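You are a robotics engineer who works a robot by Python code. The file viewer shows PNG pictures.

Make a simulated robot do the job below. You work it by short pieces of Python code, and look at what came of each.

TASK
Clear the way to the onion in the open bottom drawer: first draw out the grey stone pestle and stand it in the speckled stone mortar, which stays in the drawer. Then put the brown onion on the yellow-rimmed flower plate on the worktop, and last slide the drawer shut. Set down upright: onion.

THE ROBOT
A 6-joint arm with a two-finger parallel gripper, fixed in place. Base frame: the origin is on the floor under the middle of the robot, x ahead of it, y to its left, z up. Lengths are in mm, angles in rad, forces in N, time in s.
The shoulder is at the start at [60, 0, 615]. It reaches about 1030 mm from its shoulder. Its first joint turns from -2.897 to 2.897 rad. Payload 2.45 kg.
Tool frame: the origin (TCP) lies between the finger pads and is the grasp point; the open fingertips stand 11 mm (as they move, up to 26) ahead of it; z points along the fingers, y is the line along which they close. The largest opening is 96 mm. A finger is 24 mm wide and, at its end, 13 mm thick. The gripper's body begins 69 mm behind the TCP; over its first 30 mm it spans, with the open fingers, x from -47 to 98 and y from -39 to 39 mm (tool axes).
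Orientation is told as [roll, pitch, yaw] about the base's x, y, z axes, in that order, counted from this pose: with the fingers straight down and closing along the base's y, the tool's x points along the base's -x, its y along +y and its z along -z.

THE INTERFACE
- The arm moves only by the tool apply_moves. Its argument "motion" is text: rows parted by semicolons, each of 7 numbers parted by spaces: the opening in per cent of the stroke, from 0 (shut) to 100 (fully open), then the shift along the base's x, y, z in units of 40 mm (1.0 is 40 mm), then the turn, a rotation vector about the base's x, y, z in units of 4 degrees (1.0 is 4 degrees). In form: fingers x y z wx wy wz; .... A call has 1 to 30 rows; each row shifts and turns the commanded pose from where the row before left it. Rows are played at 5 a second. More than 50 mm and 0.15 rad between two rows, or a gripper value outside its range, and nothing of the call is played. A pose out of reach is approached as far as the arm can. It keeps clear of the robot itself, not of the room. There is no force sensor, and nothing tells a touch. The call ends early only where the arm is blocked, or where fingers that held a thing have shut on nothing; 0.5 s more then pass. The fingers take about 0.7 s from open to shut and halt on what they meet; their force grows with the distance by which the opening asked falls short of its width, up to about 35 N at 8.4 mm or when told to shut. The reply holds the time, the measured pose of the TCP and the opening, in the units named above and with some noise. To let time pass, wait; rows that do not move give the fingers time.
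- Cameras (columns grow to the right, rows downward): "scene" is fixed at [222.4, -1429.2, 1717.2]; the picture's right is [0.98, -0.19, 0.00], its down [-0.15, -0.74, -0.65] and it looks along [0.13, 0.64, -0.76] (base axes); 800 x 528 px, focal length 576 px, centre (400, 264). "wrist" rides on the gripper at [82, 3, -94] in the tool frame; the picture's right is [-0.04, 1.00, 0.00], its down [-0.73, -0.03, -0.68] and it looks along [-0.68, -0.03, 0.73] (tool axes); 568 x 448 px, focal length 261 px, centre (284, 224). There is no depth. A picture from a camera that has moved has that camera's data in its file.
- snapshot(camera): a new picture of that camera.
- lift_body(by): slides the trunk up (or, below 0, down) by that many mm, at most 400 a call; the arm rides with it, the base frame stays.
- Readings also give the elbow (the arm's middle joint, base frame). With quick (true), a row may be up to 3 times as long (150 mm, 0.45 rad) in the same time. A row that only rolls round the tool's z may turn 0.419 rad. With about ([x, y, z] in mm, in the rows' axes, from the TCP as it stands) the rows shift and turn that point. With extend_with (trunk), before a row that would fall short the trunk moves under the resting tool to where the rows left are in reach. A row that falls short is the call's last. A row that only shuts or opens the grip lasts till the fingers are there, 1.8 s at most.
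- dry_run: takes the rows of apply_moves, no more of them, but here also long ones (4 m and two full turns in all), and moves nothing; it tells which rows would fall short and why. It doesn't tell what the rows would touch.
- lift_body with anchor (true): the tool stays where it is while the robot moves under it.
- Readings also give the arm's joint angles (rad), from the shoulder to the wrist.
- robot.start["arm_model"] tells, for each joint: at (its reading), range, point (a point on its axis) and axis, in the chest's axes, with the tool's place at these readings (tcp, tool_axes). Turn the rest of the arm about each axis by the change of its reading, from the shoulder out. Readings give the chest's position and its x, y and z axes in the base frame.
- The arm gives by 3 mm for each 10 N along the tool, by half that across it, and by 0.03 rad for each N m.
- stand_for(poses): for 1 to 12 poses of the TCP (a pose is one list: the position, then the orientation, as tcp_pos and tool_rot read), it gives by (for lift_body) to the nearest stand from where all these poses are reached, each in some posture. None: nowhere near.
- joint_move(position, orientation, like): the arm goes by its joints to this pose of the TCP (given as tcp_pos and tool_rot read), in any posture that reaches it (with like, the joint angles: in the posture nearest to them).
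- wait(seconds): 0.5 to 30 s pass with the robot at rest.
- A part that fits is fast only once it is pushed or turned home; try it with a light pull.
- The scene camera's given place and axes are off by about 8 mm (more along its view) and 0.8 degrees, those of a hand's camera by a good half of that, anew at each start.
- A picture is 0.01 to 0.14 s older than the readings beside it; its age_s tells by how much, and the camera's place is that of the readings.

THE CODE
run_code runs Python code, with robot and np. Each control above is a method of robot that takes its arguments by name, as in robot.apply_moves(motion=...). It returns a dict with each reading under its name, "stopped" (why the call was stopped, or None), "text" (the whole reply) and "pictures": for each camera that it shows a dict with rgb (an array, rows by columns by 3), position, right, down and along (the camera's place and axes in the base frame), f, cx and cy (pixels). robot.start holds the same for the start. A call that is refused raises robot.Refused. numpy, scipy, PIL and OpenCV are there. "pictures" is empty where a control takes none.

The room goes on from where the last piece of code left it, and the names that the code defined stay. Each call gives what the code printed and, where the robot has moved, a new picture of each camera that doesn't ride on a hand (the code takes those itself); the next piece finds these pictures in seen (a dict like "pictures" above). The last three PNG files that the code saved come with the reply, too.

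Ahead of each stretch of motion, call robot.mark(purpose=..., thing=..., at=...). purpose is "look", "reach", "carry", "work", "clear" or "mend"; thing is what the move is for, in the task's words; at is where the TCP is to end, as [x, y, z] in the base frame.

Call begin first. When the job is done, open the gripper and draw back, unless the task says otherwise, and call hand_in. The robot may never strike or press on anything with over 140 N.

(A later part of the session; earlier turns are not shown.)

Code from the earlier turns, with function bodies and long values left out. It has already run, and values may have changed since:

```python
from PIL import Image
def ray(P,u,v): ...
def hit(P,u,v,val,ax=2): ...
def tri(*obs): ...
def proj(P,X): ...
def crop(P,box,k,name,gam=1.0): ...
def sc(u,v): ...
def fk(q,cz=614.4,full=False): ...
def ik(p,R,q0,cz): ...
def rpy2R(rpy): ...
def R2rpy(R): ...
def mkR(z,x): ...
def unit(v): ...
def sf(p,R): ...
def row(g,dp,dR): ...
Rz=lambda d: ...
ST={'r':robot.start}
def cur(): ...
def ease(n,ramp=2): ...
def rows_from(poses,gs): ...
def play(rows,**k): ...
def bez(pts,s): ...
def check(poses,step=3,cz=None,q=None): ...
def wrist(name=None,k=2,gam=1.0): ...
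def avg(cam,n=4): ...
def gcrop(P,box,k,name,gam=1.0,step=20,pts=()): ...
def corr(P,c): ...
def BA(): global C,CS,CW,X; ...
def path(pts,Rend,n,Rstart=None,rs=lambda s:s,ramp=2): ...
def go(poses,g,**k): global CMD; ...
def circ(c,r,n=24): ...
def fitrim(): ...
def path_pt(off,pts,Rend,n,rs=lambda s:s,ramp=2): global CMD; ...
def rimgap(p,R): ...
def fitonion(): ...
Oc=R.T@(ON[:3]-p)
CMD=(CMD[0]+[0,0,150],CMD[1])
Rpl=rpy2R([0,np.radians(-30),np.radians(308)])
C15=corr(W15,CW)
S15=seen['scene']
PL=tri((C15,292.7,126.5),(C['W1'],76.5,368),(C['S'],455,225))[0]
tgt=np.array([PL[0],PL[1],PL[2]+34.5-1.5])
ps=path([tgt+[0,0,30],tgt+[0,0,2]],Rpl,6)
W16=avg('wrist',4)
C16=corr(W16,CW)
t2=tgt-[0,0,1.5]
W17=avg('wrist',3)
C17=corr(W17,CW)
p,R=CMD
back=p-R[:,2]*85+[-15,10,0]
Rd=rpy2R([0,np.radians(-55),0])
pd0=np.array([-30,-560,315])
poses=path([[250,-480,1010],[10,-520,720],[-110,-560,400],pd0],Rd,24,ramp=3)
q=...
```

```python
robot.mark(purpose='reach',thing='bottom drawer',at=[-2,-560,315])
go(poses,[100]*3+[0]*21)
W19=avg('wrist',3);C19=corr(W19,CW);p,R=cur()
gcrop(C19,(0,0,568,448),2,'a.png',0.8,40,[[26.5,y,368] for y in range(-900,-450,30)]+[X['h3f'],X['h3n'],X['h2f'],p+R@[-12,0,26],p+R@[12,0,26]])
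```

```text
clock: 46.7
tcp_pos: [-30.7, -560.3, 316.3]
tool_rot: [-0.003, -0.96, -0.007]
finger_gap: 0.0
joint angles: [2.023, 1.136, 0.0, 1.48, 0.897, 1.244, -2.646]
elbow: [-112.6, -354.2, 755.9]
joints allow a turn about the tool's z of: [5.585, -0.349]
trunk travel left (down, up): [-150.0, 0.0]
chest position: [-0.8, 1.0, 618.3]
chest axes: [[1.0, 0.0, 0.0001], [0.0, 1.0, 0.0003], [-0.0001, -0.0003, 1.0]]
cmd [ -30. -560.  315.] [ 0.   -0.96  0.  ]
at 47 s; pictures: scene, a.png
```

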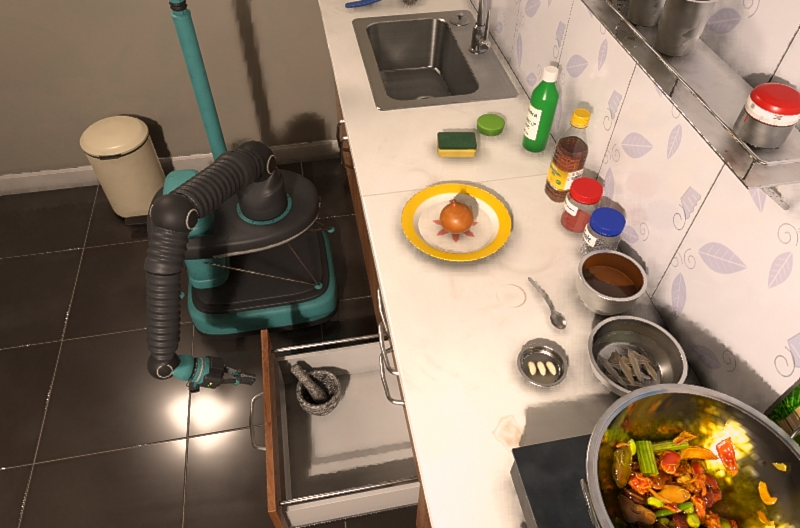

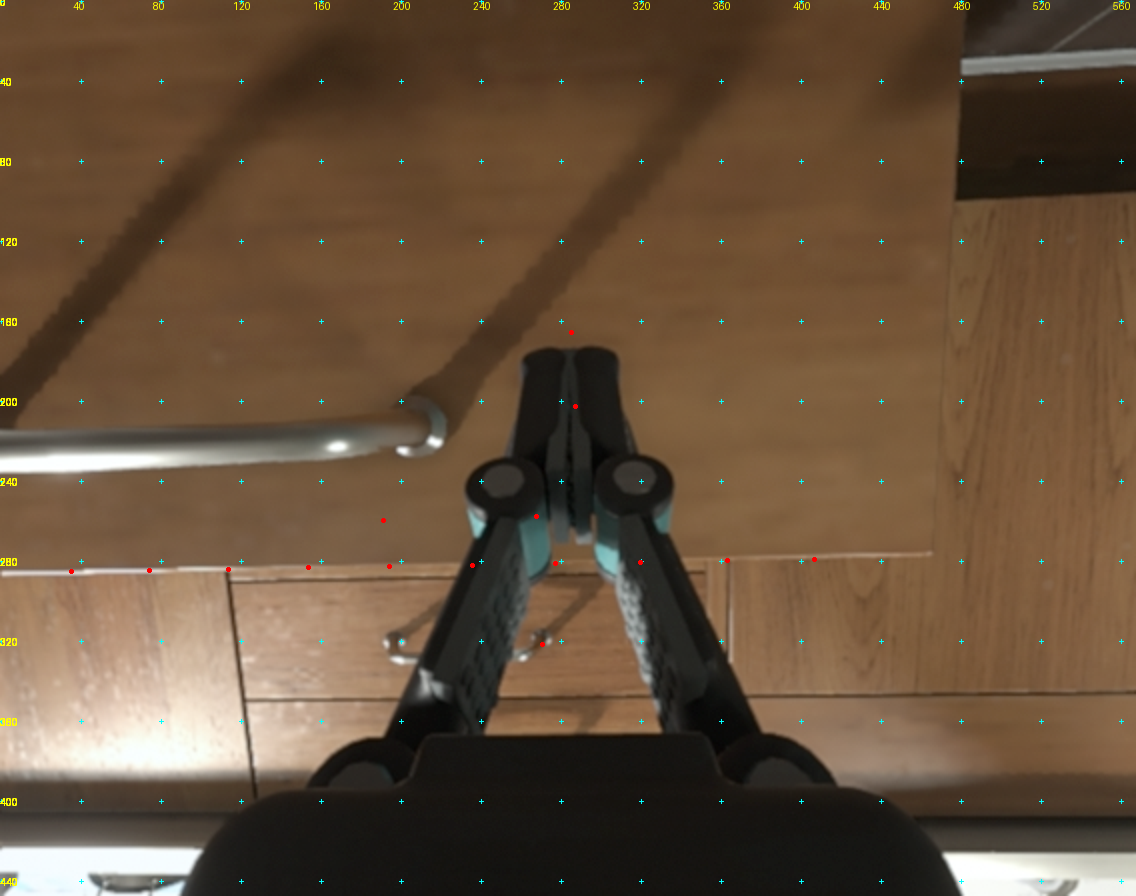

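```python
print('foot',hit(C19,208,212,26.5,0))
steps=[10,12,10,10,14,18,22,24,24,24,24,24,24,24,24,22,18,14,10,8]
print(sum(steps))
p,R=CMD
robot.mark(purpose='work',thing='bottom drawer',at=[346,-560,315])
go([CMD]+[(p+[d,0,0],R) for d in np.cumsum(steps)],0)
W20=avg('wrist',3);C20=corr(W20,CW);p,R=cur()
gcrop(C20,(0,0,568,448),2,'a.png',0.8,40,[X['h3f'],X['h3n'],X['h2f']])
```

```text
foot [  26.5   -616.405  317.26 ]
360
clock: 51.1
tcp_pos: [330.6, -560.2, 317.4]
tool_rot: [-0.001, -0.956, -0.009]
finger_gap: 0.0
joint angles: [1.414, 1.063, 0.0, 1.691, 1.457, 0.946, -2.665]
elbow: [121.6, -377.3, 784.3]
joints allow a turn about the tool's z of: [5.585, -0.349]
trunk travel left (down, up): [-150.0, 0.0]
chest position: [-0.7, 1.0, 618.3]
chest axes: [[1.0, 0.0004, 0.0], [-0.0004, 1.0, 0.0003], [0.0, -0.0003, 1.0]]
cmd [ 330. -560.  315.] [ 0.   -0.96  0.  ]
at 51 s; pictures: scene, a.png
```

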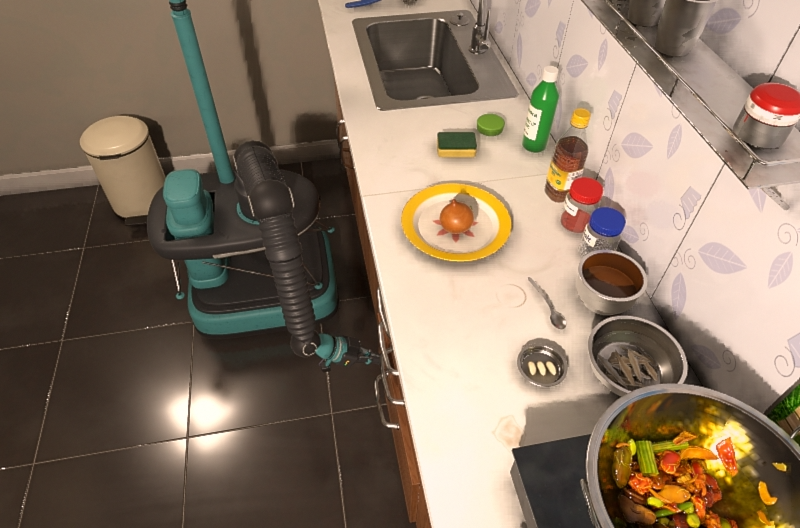

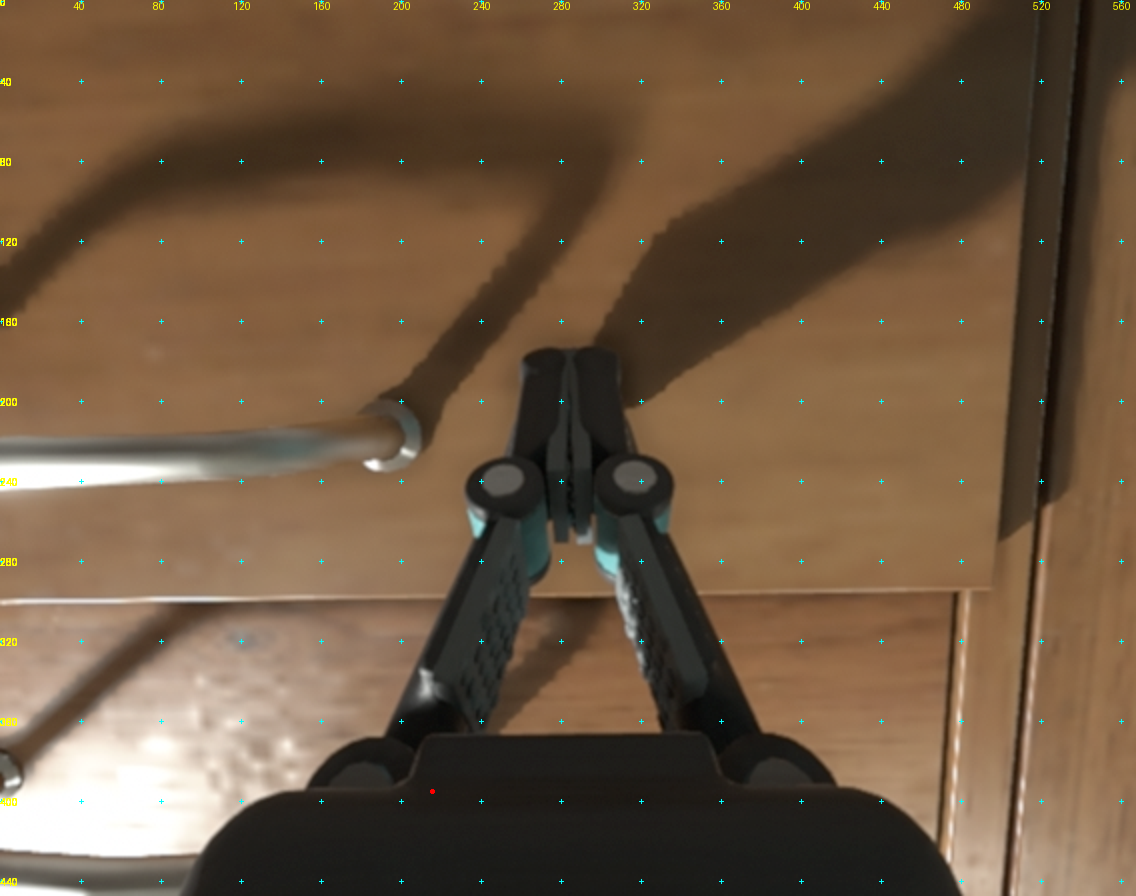

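```python
xf=p[0]+24
e=hit(C20,494.5,294,xf,0);u=hit(C20,476,298,e[1],1);gap=u[0]-xf
print(e,u,gap)
p,R=CMD
tot=gap+2.5
go([CMD]+[(p+[d*tot,0,0],R) for d in (0.35,0.65,0.86,1.0)],0)
W21=avg('wrist',3);C21=corr(W21,CW)
gcrop(C21,(0,0,568,448),2,'a.png',0.8,40)
```

```text
[ 354.6   -446.738  365.216] [ 369.052 -446.738  373.795] 14.45209135981139
clock: 52.1
tcp_pos: [345.1, -561.5, 317.2]
tool_rot: [-0.002, -0.956, -0.007]
finger_gap: 0.0
joint angles: [1.386, 1.066, 0.0, 1.679, 1.477, 0.935, -2.655]
elbow: [132.9, -378.4, 784.9]
joints allow a turn about the tool's z of: [5.585, -0.349]
trunk travel left (down, up): [-150.0, 0.0]
chest position: [-0.7, 1.0, 618.3]
chest axes: [[1.0, 0.0, 0.0], [0.0, 1.0, 0.0003], [0.0, -0.0003, 1.0]]
cmd [ 347. -560.  315.] [ 0.   -0.96  0.  ]
at 52 s; pictures: scene, a.png
```

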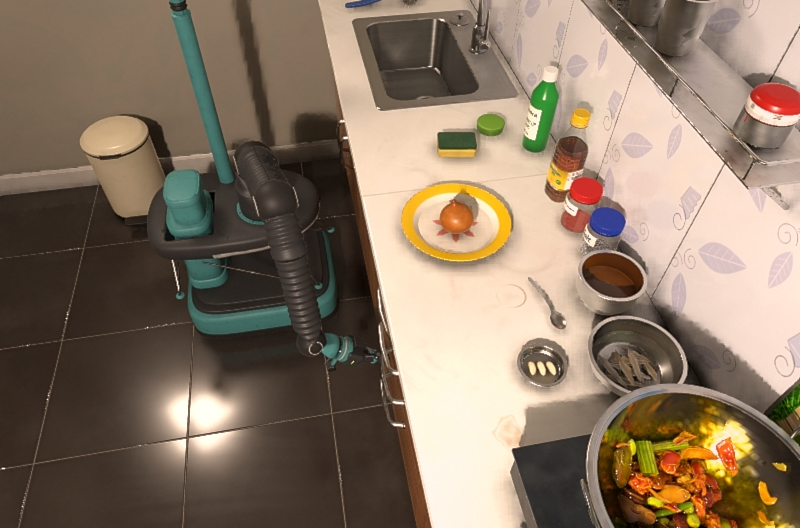

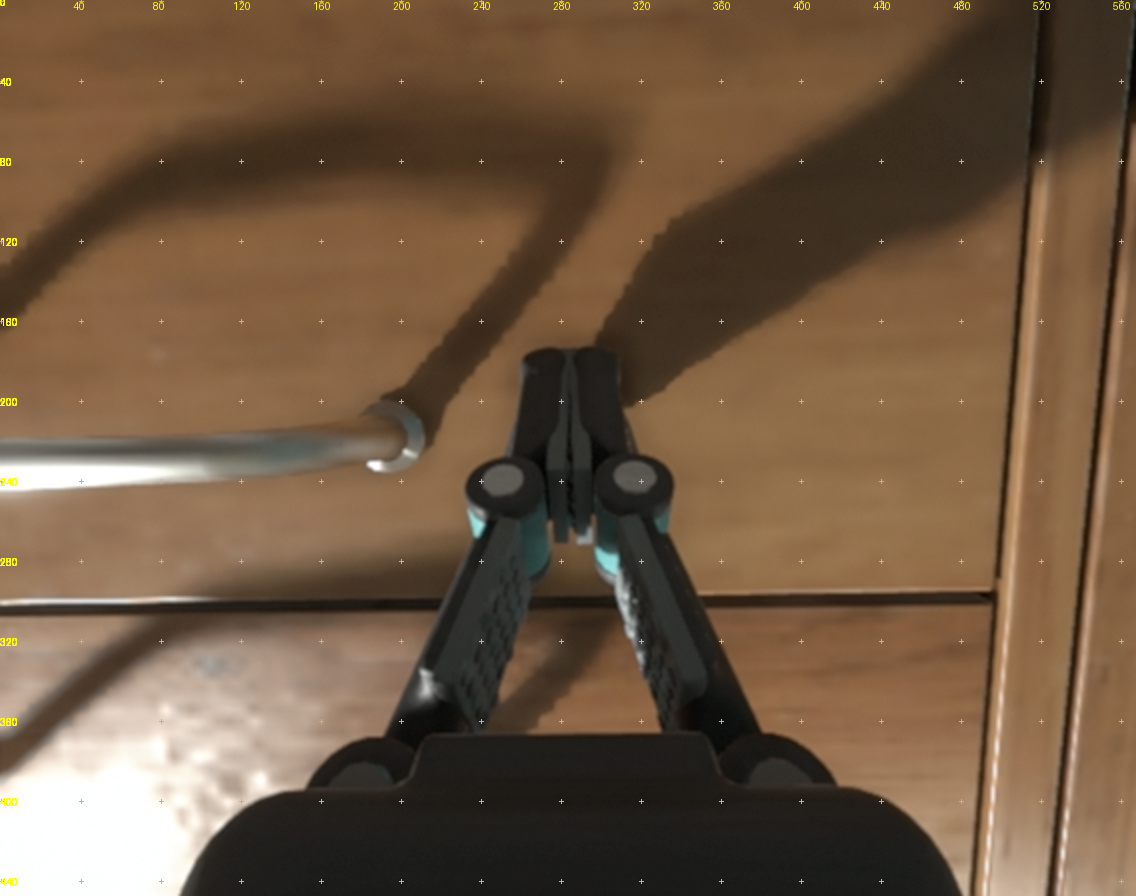

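```python
p,R=CMD
end=p+[-170,10,70]
robot.mark(purpose='clear',thing='bottom drawer',at=end.tolist())
go(path([p+[-90,0,15],end],R,7),[0,0,0,100,100,100,100])
W22=wrist('a.png',2,0.8)
S22=avg('scene',3)
gcrop(S22,(390,170,520,275),8,'b.png',1,20)
Image.fromarray(np.clip(np.abs(S22['rgb'].astype(int)-S15['rgb'].astype(int))*2,0,255).astype(np.uint8)).save('c.png')
```

```text
clock: 53.8
tcp_pos: [175.5, -549.4, 387.7]
tool_rot: [-0.005, -0.963, -0.002]
finger_gap: 96.1
joint angles: [1.689, 0.902, 0.0, 1.796, 1.192, 1.072, -2.641]
elbow: [18.0, -346.8, 842.4]
joints allow a turn about the tool's z of: [5.585, -0.349]
trunk travel left (down, up): [-150.0, 0.0]
chest position: [-0.7, 1.0, 618.3]
chest axes: [[1.0, 0.0, 0.0], [0.0, 1.0, 0.0002], [0.0, -0.0002, 1.0]]
cmd [ 177. -550.  385.] [ 0.   -0.96  0.  ]
at 54 s; pictures: scene, a.png, b.png, c.png
```

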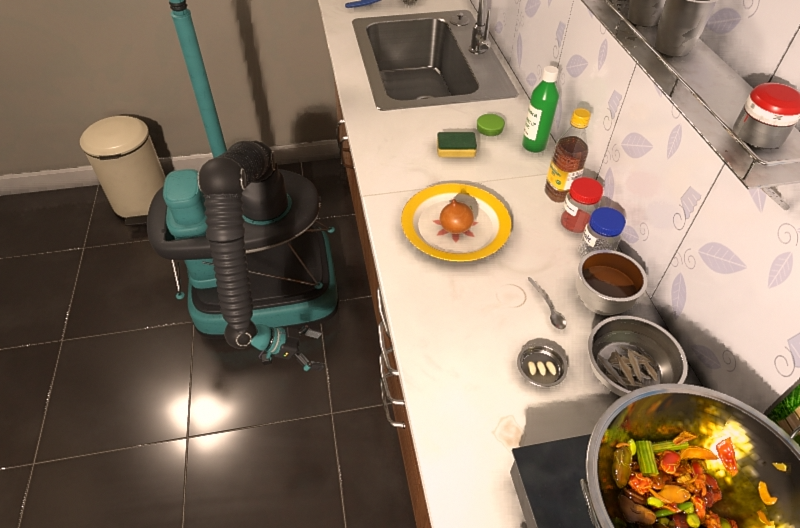

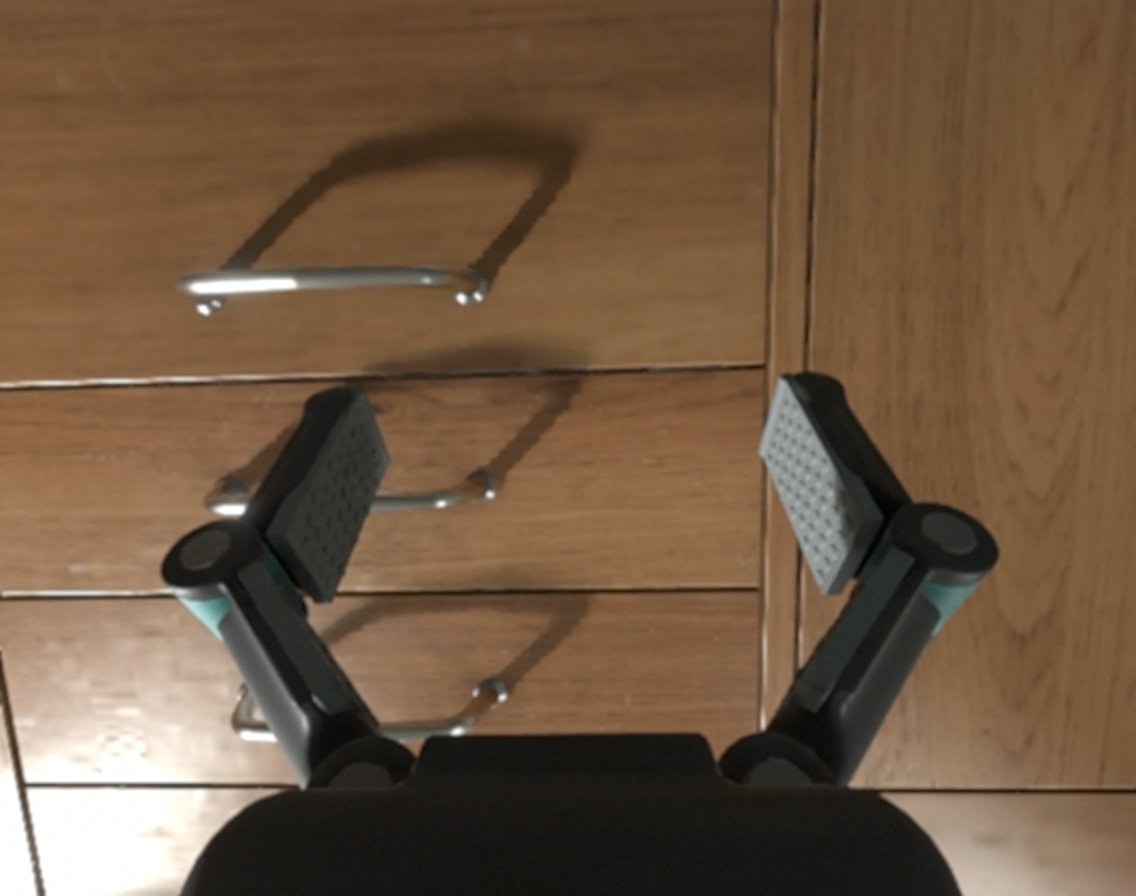

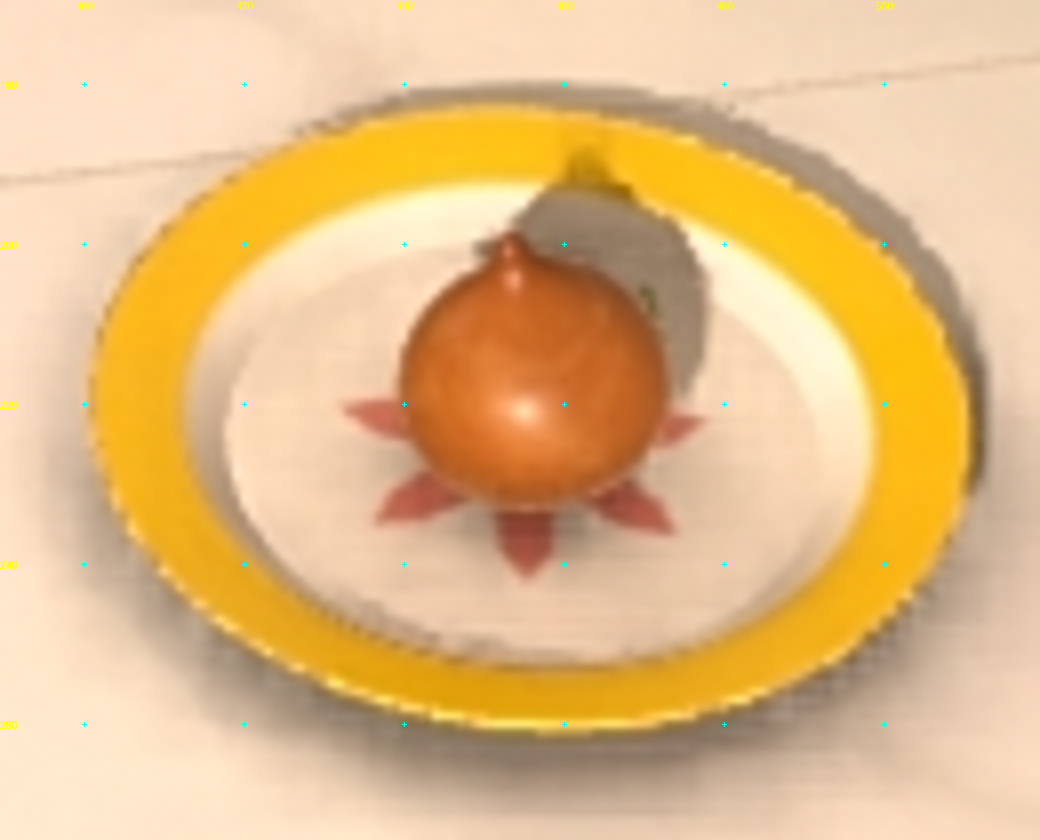

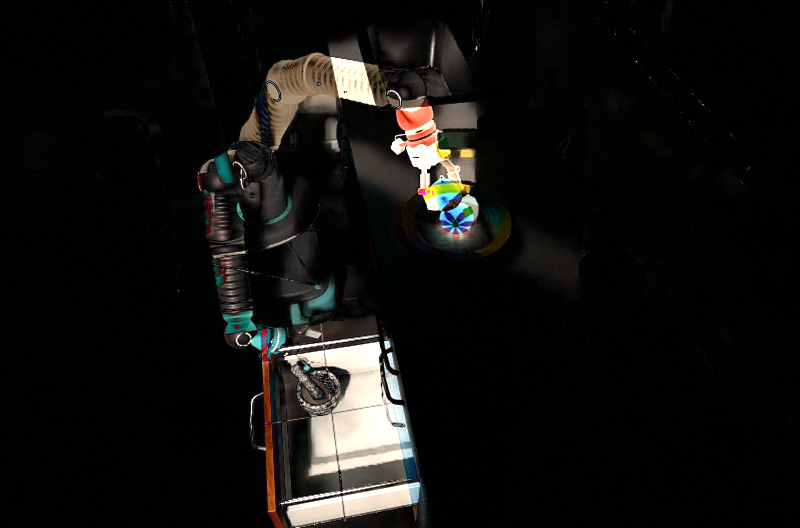

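Request:
hand_in()

```text
Handed in.
```

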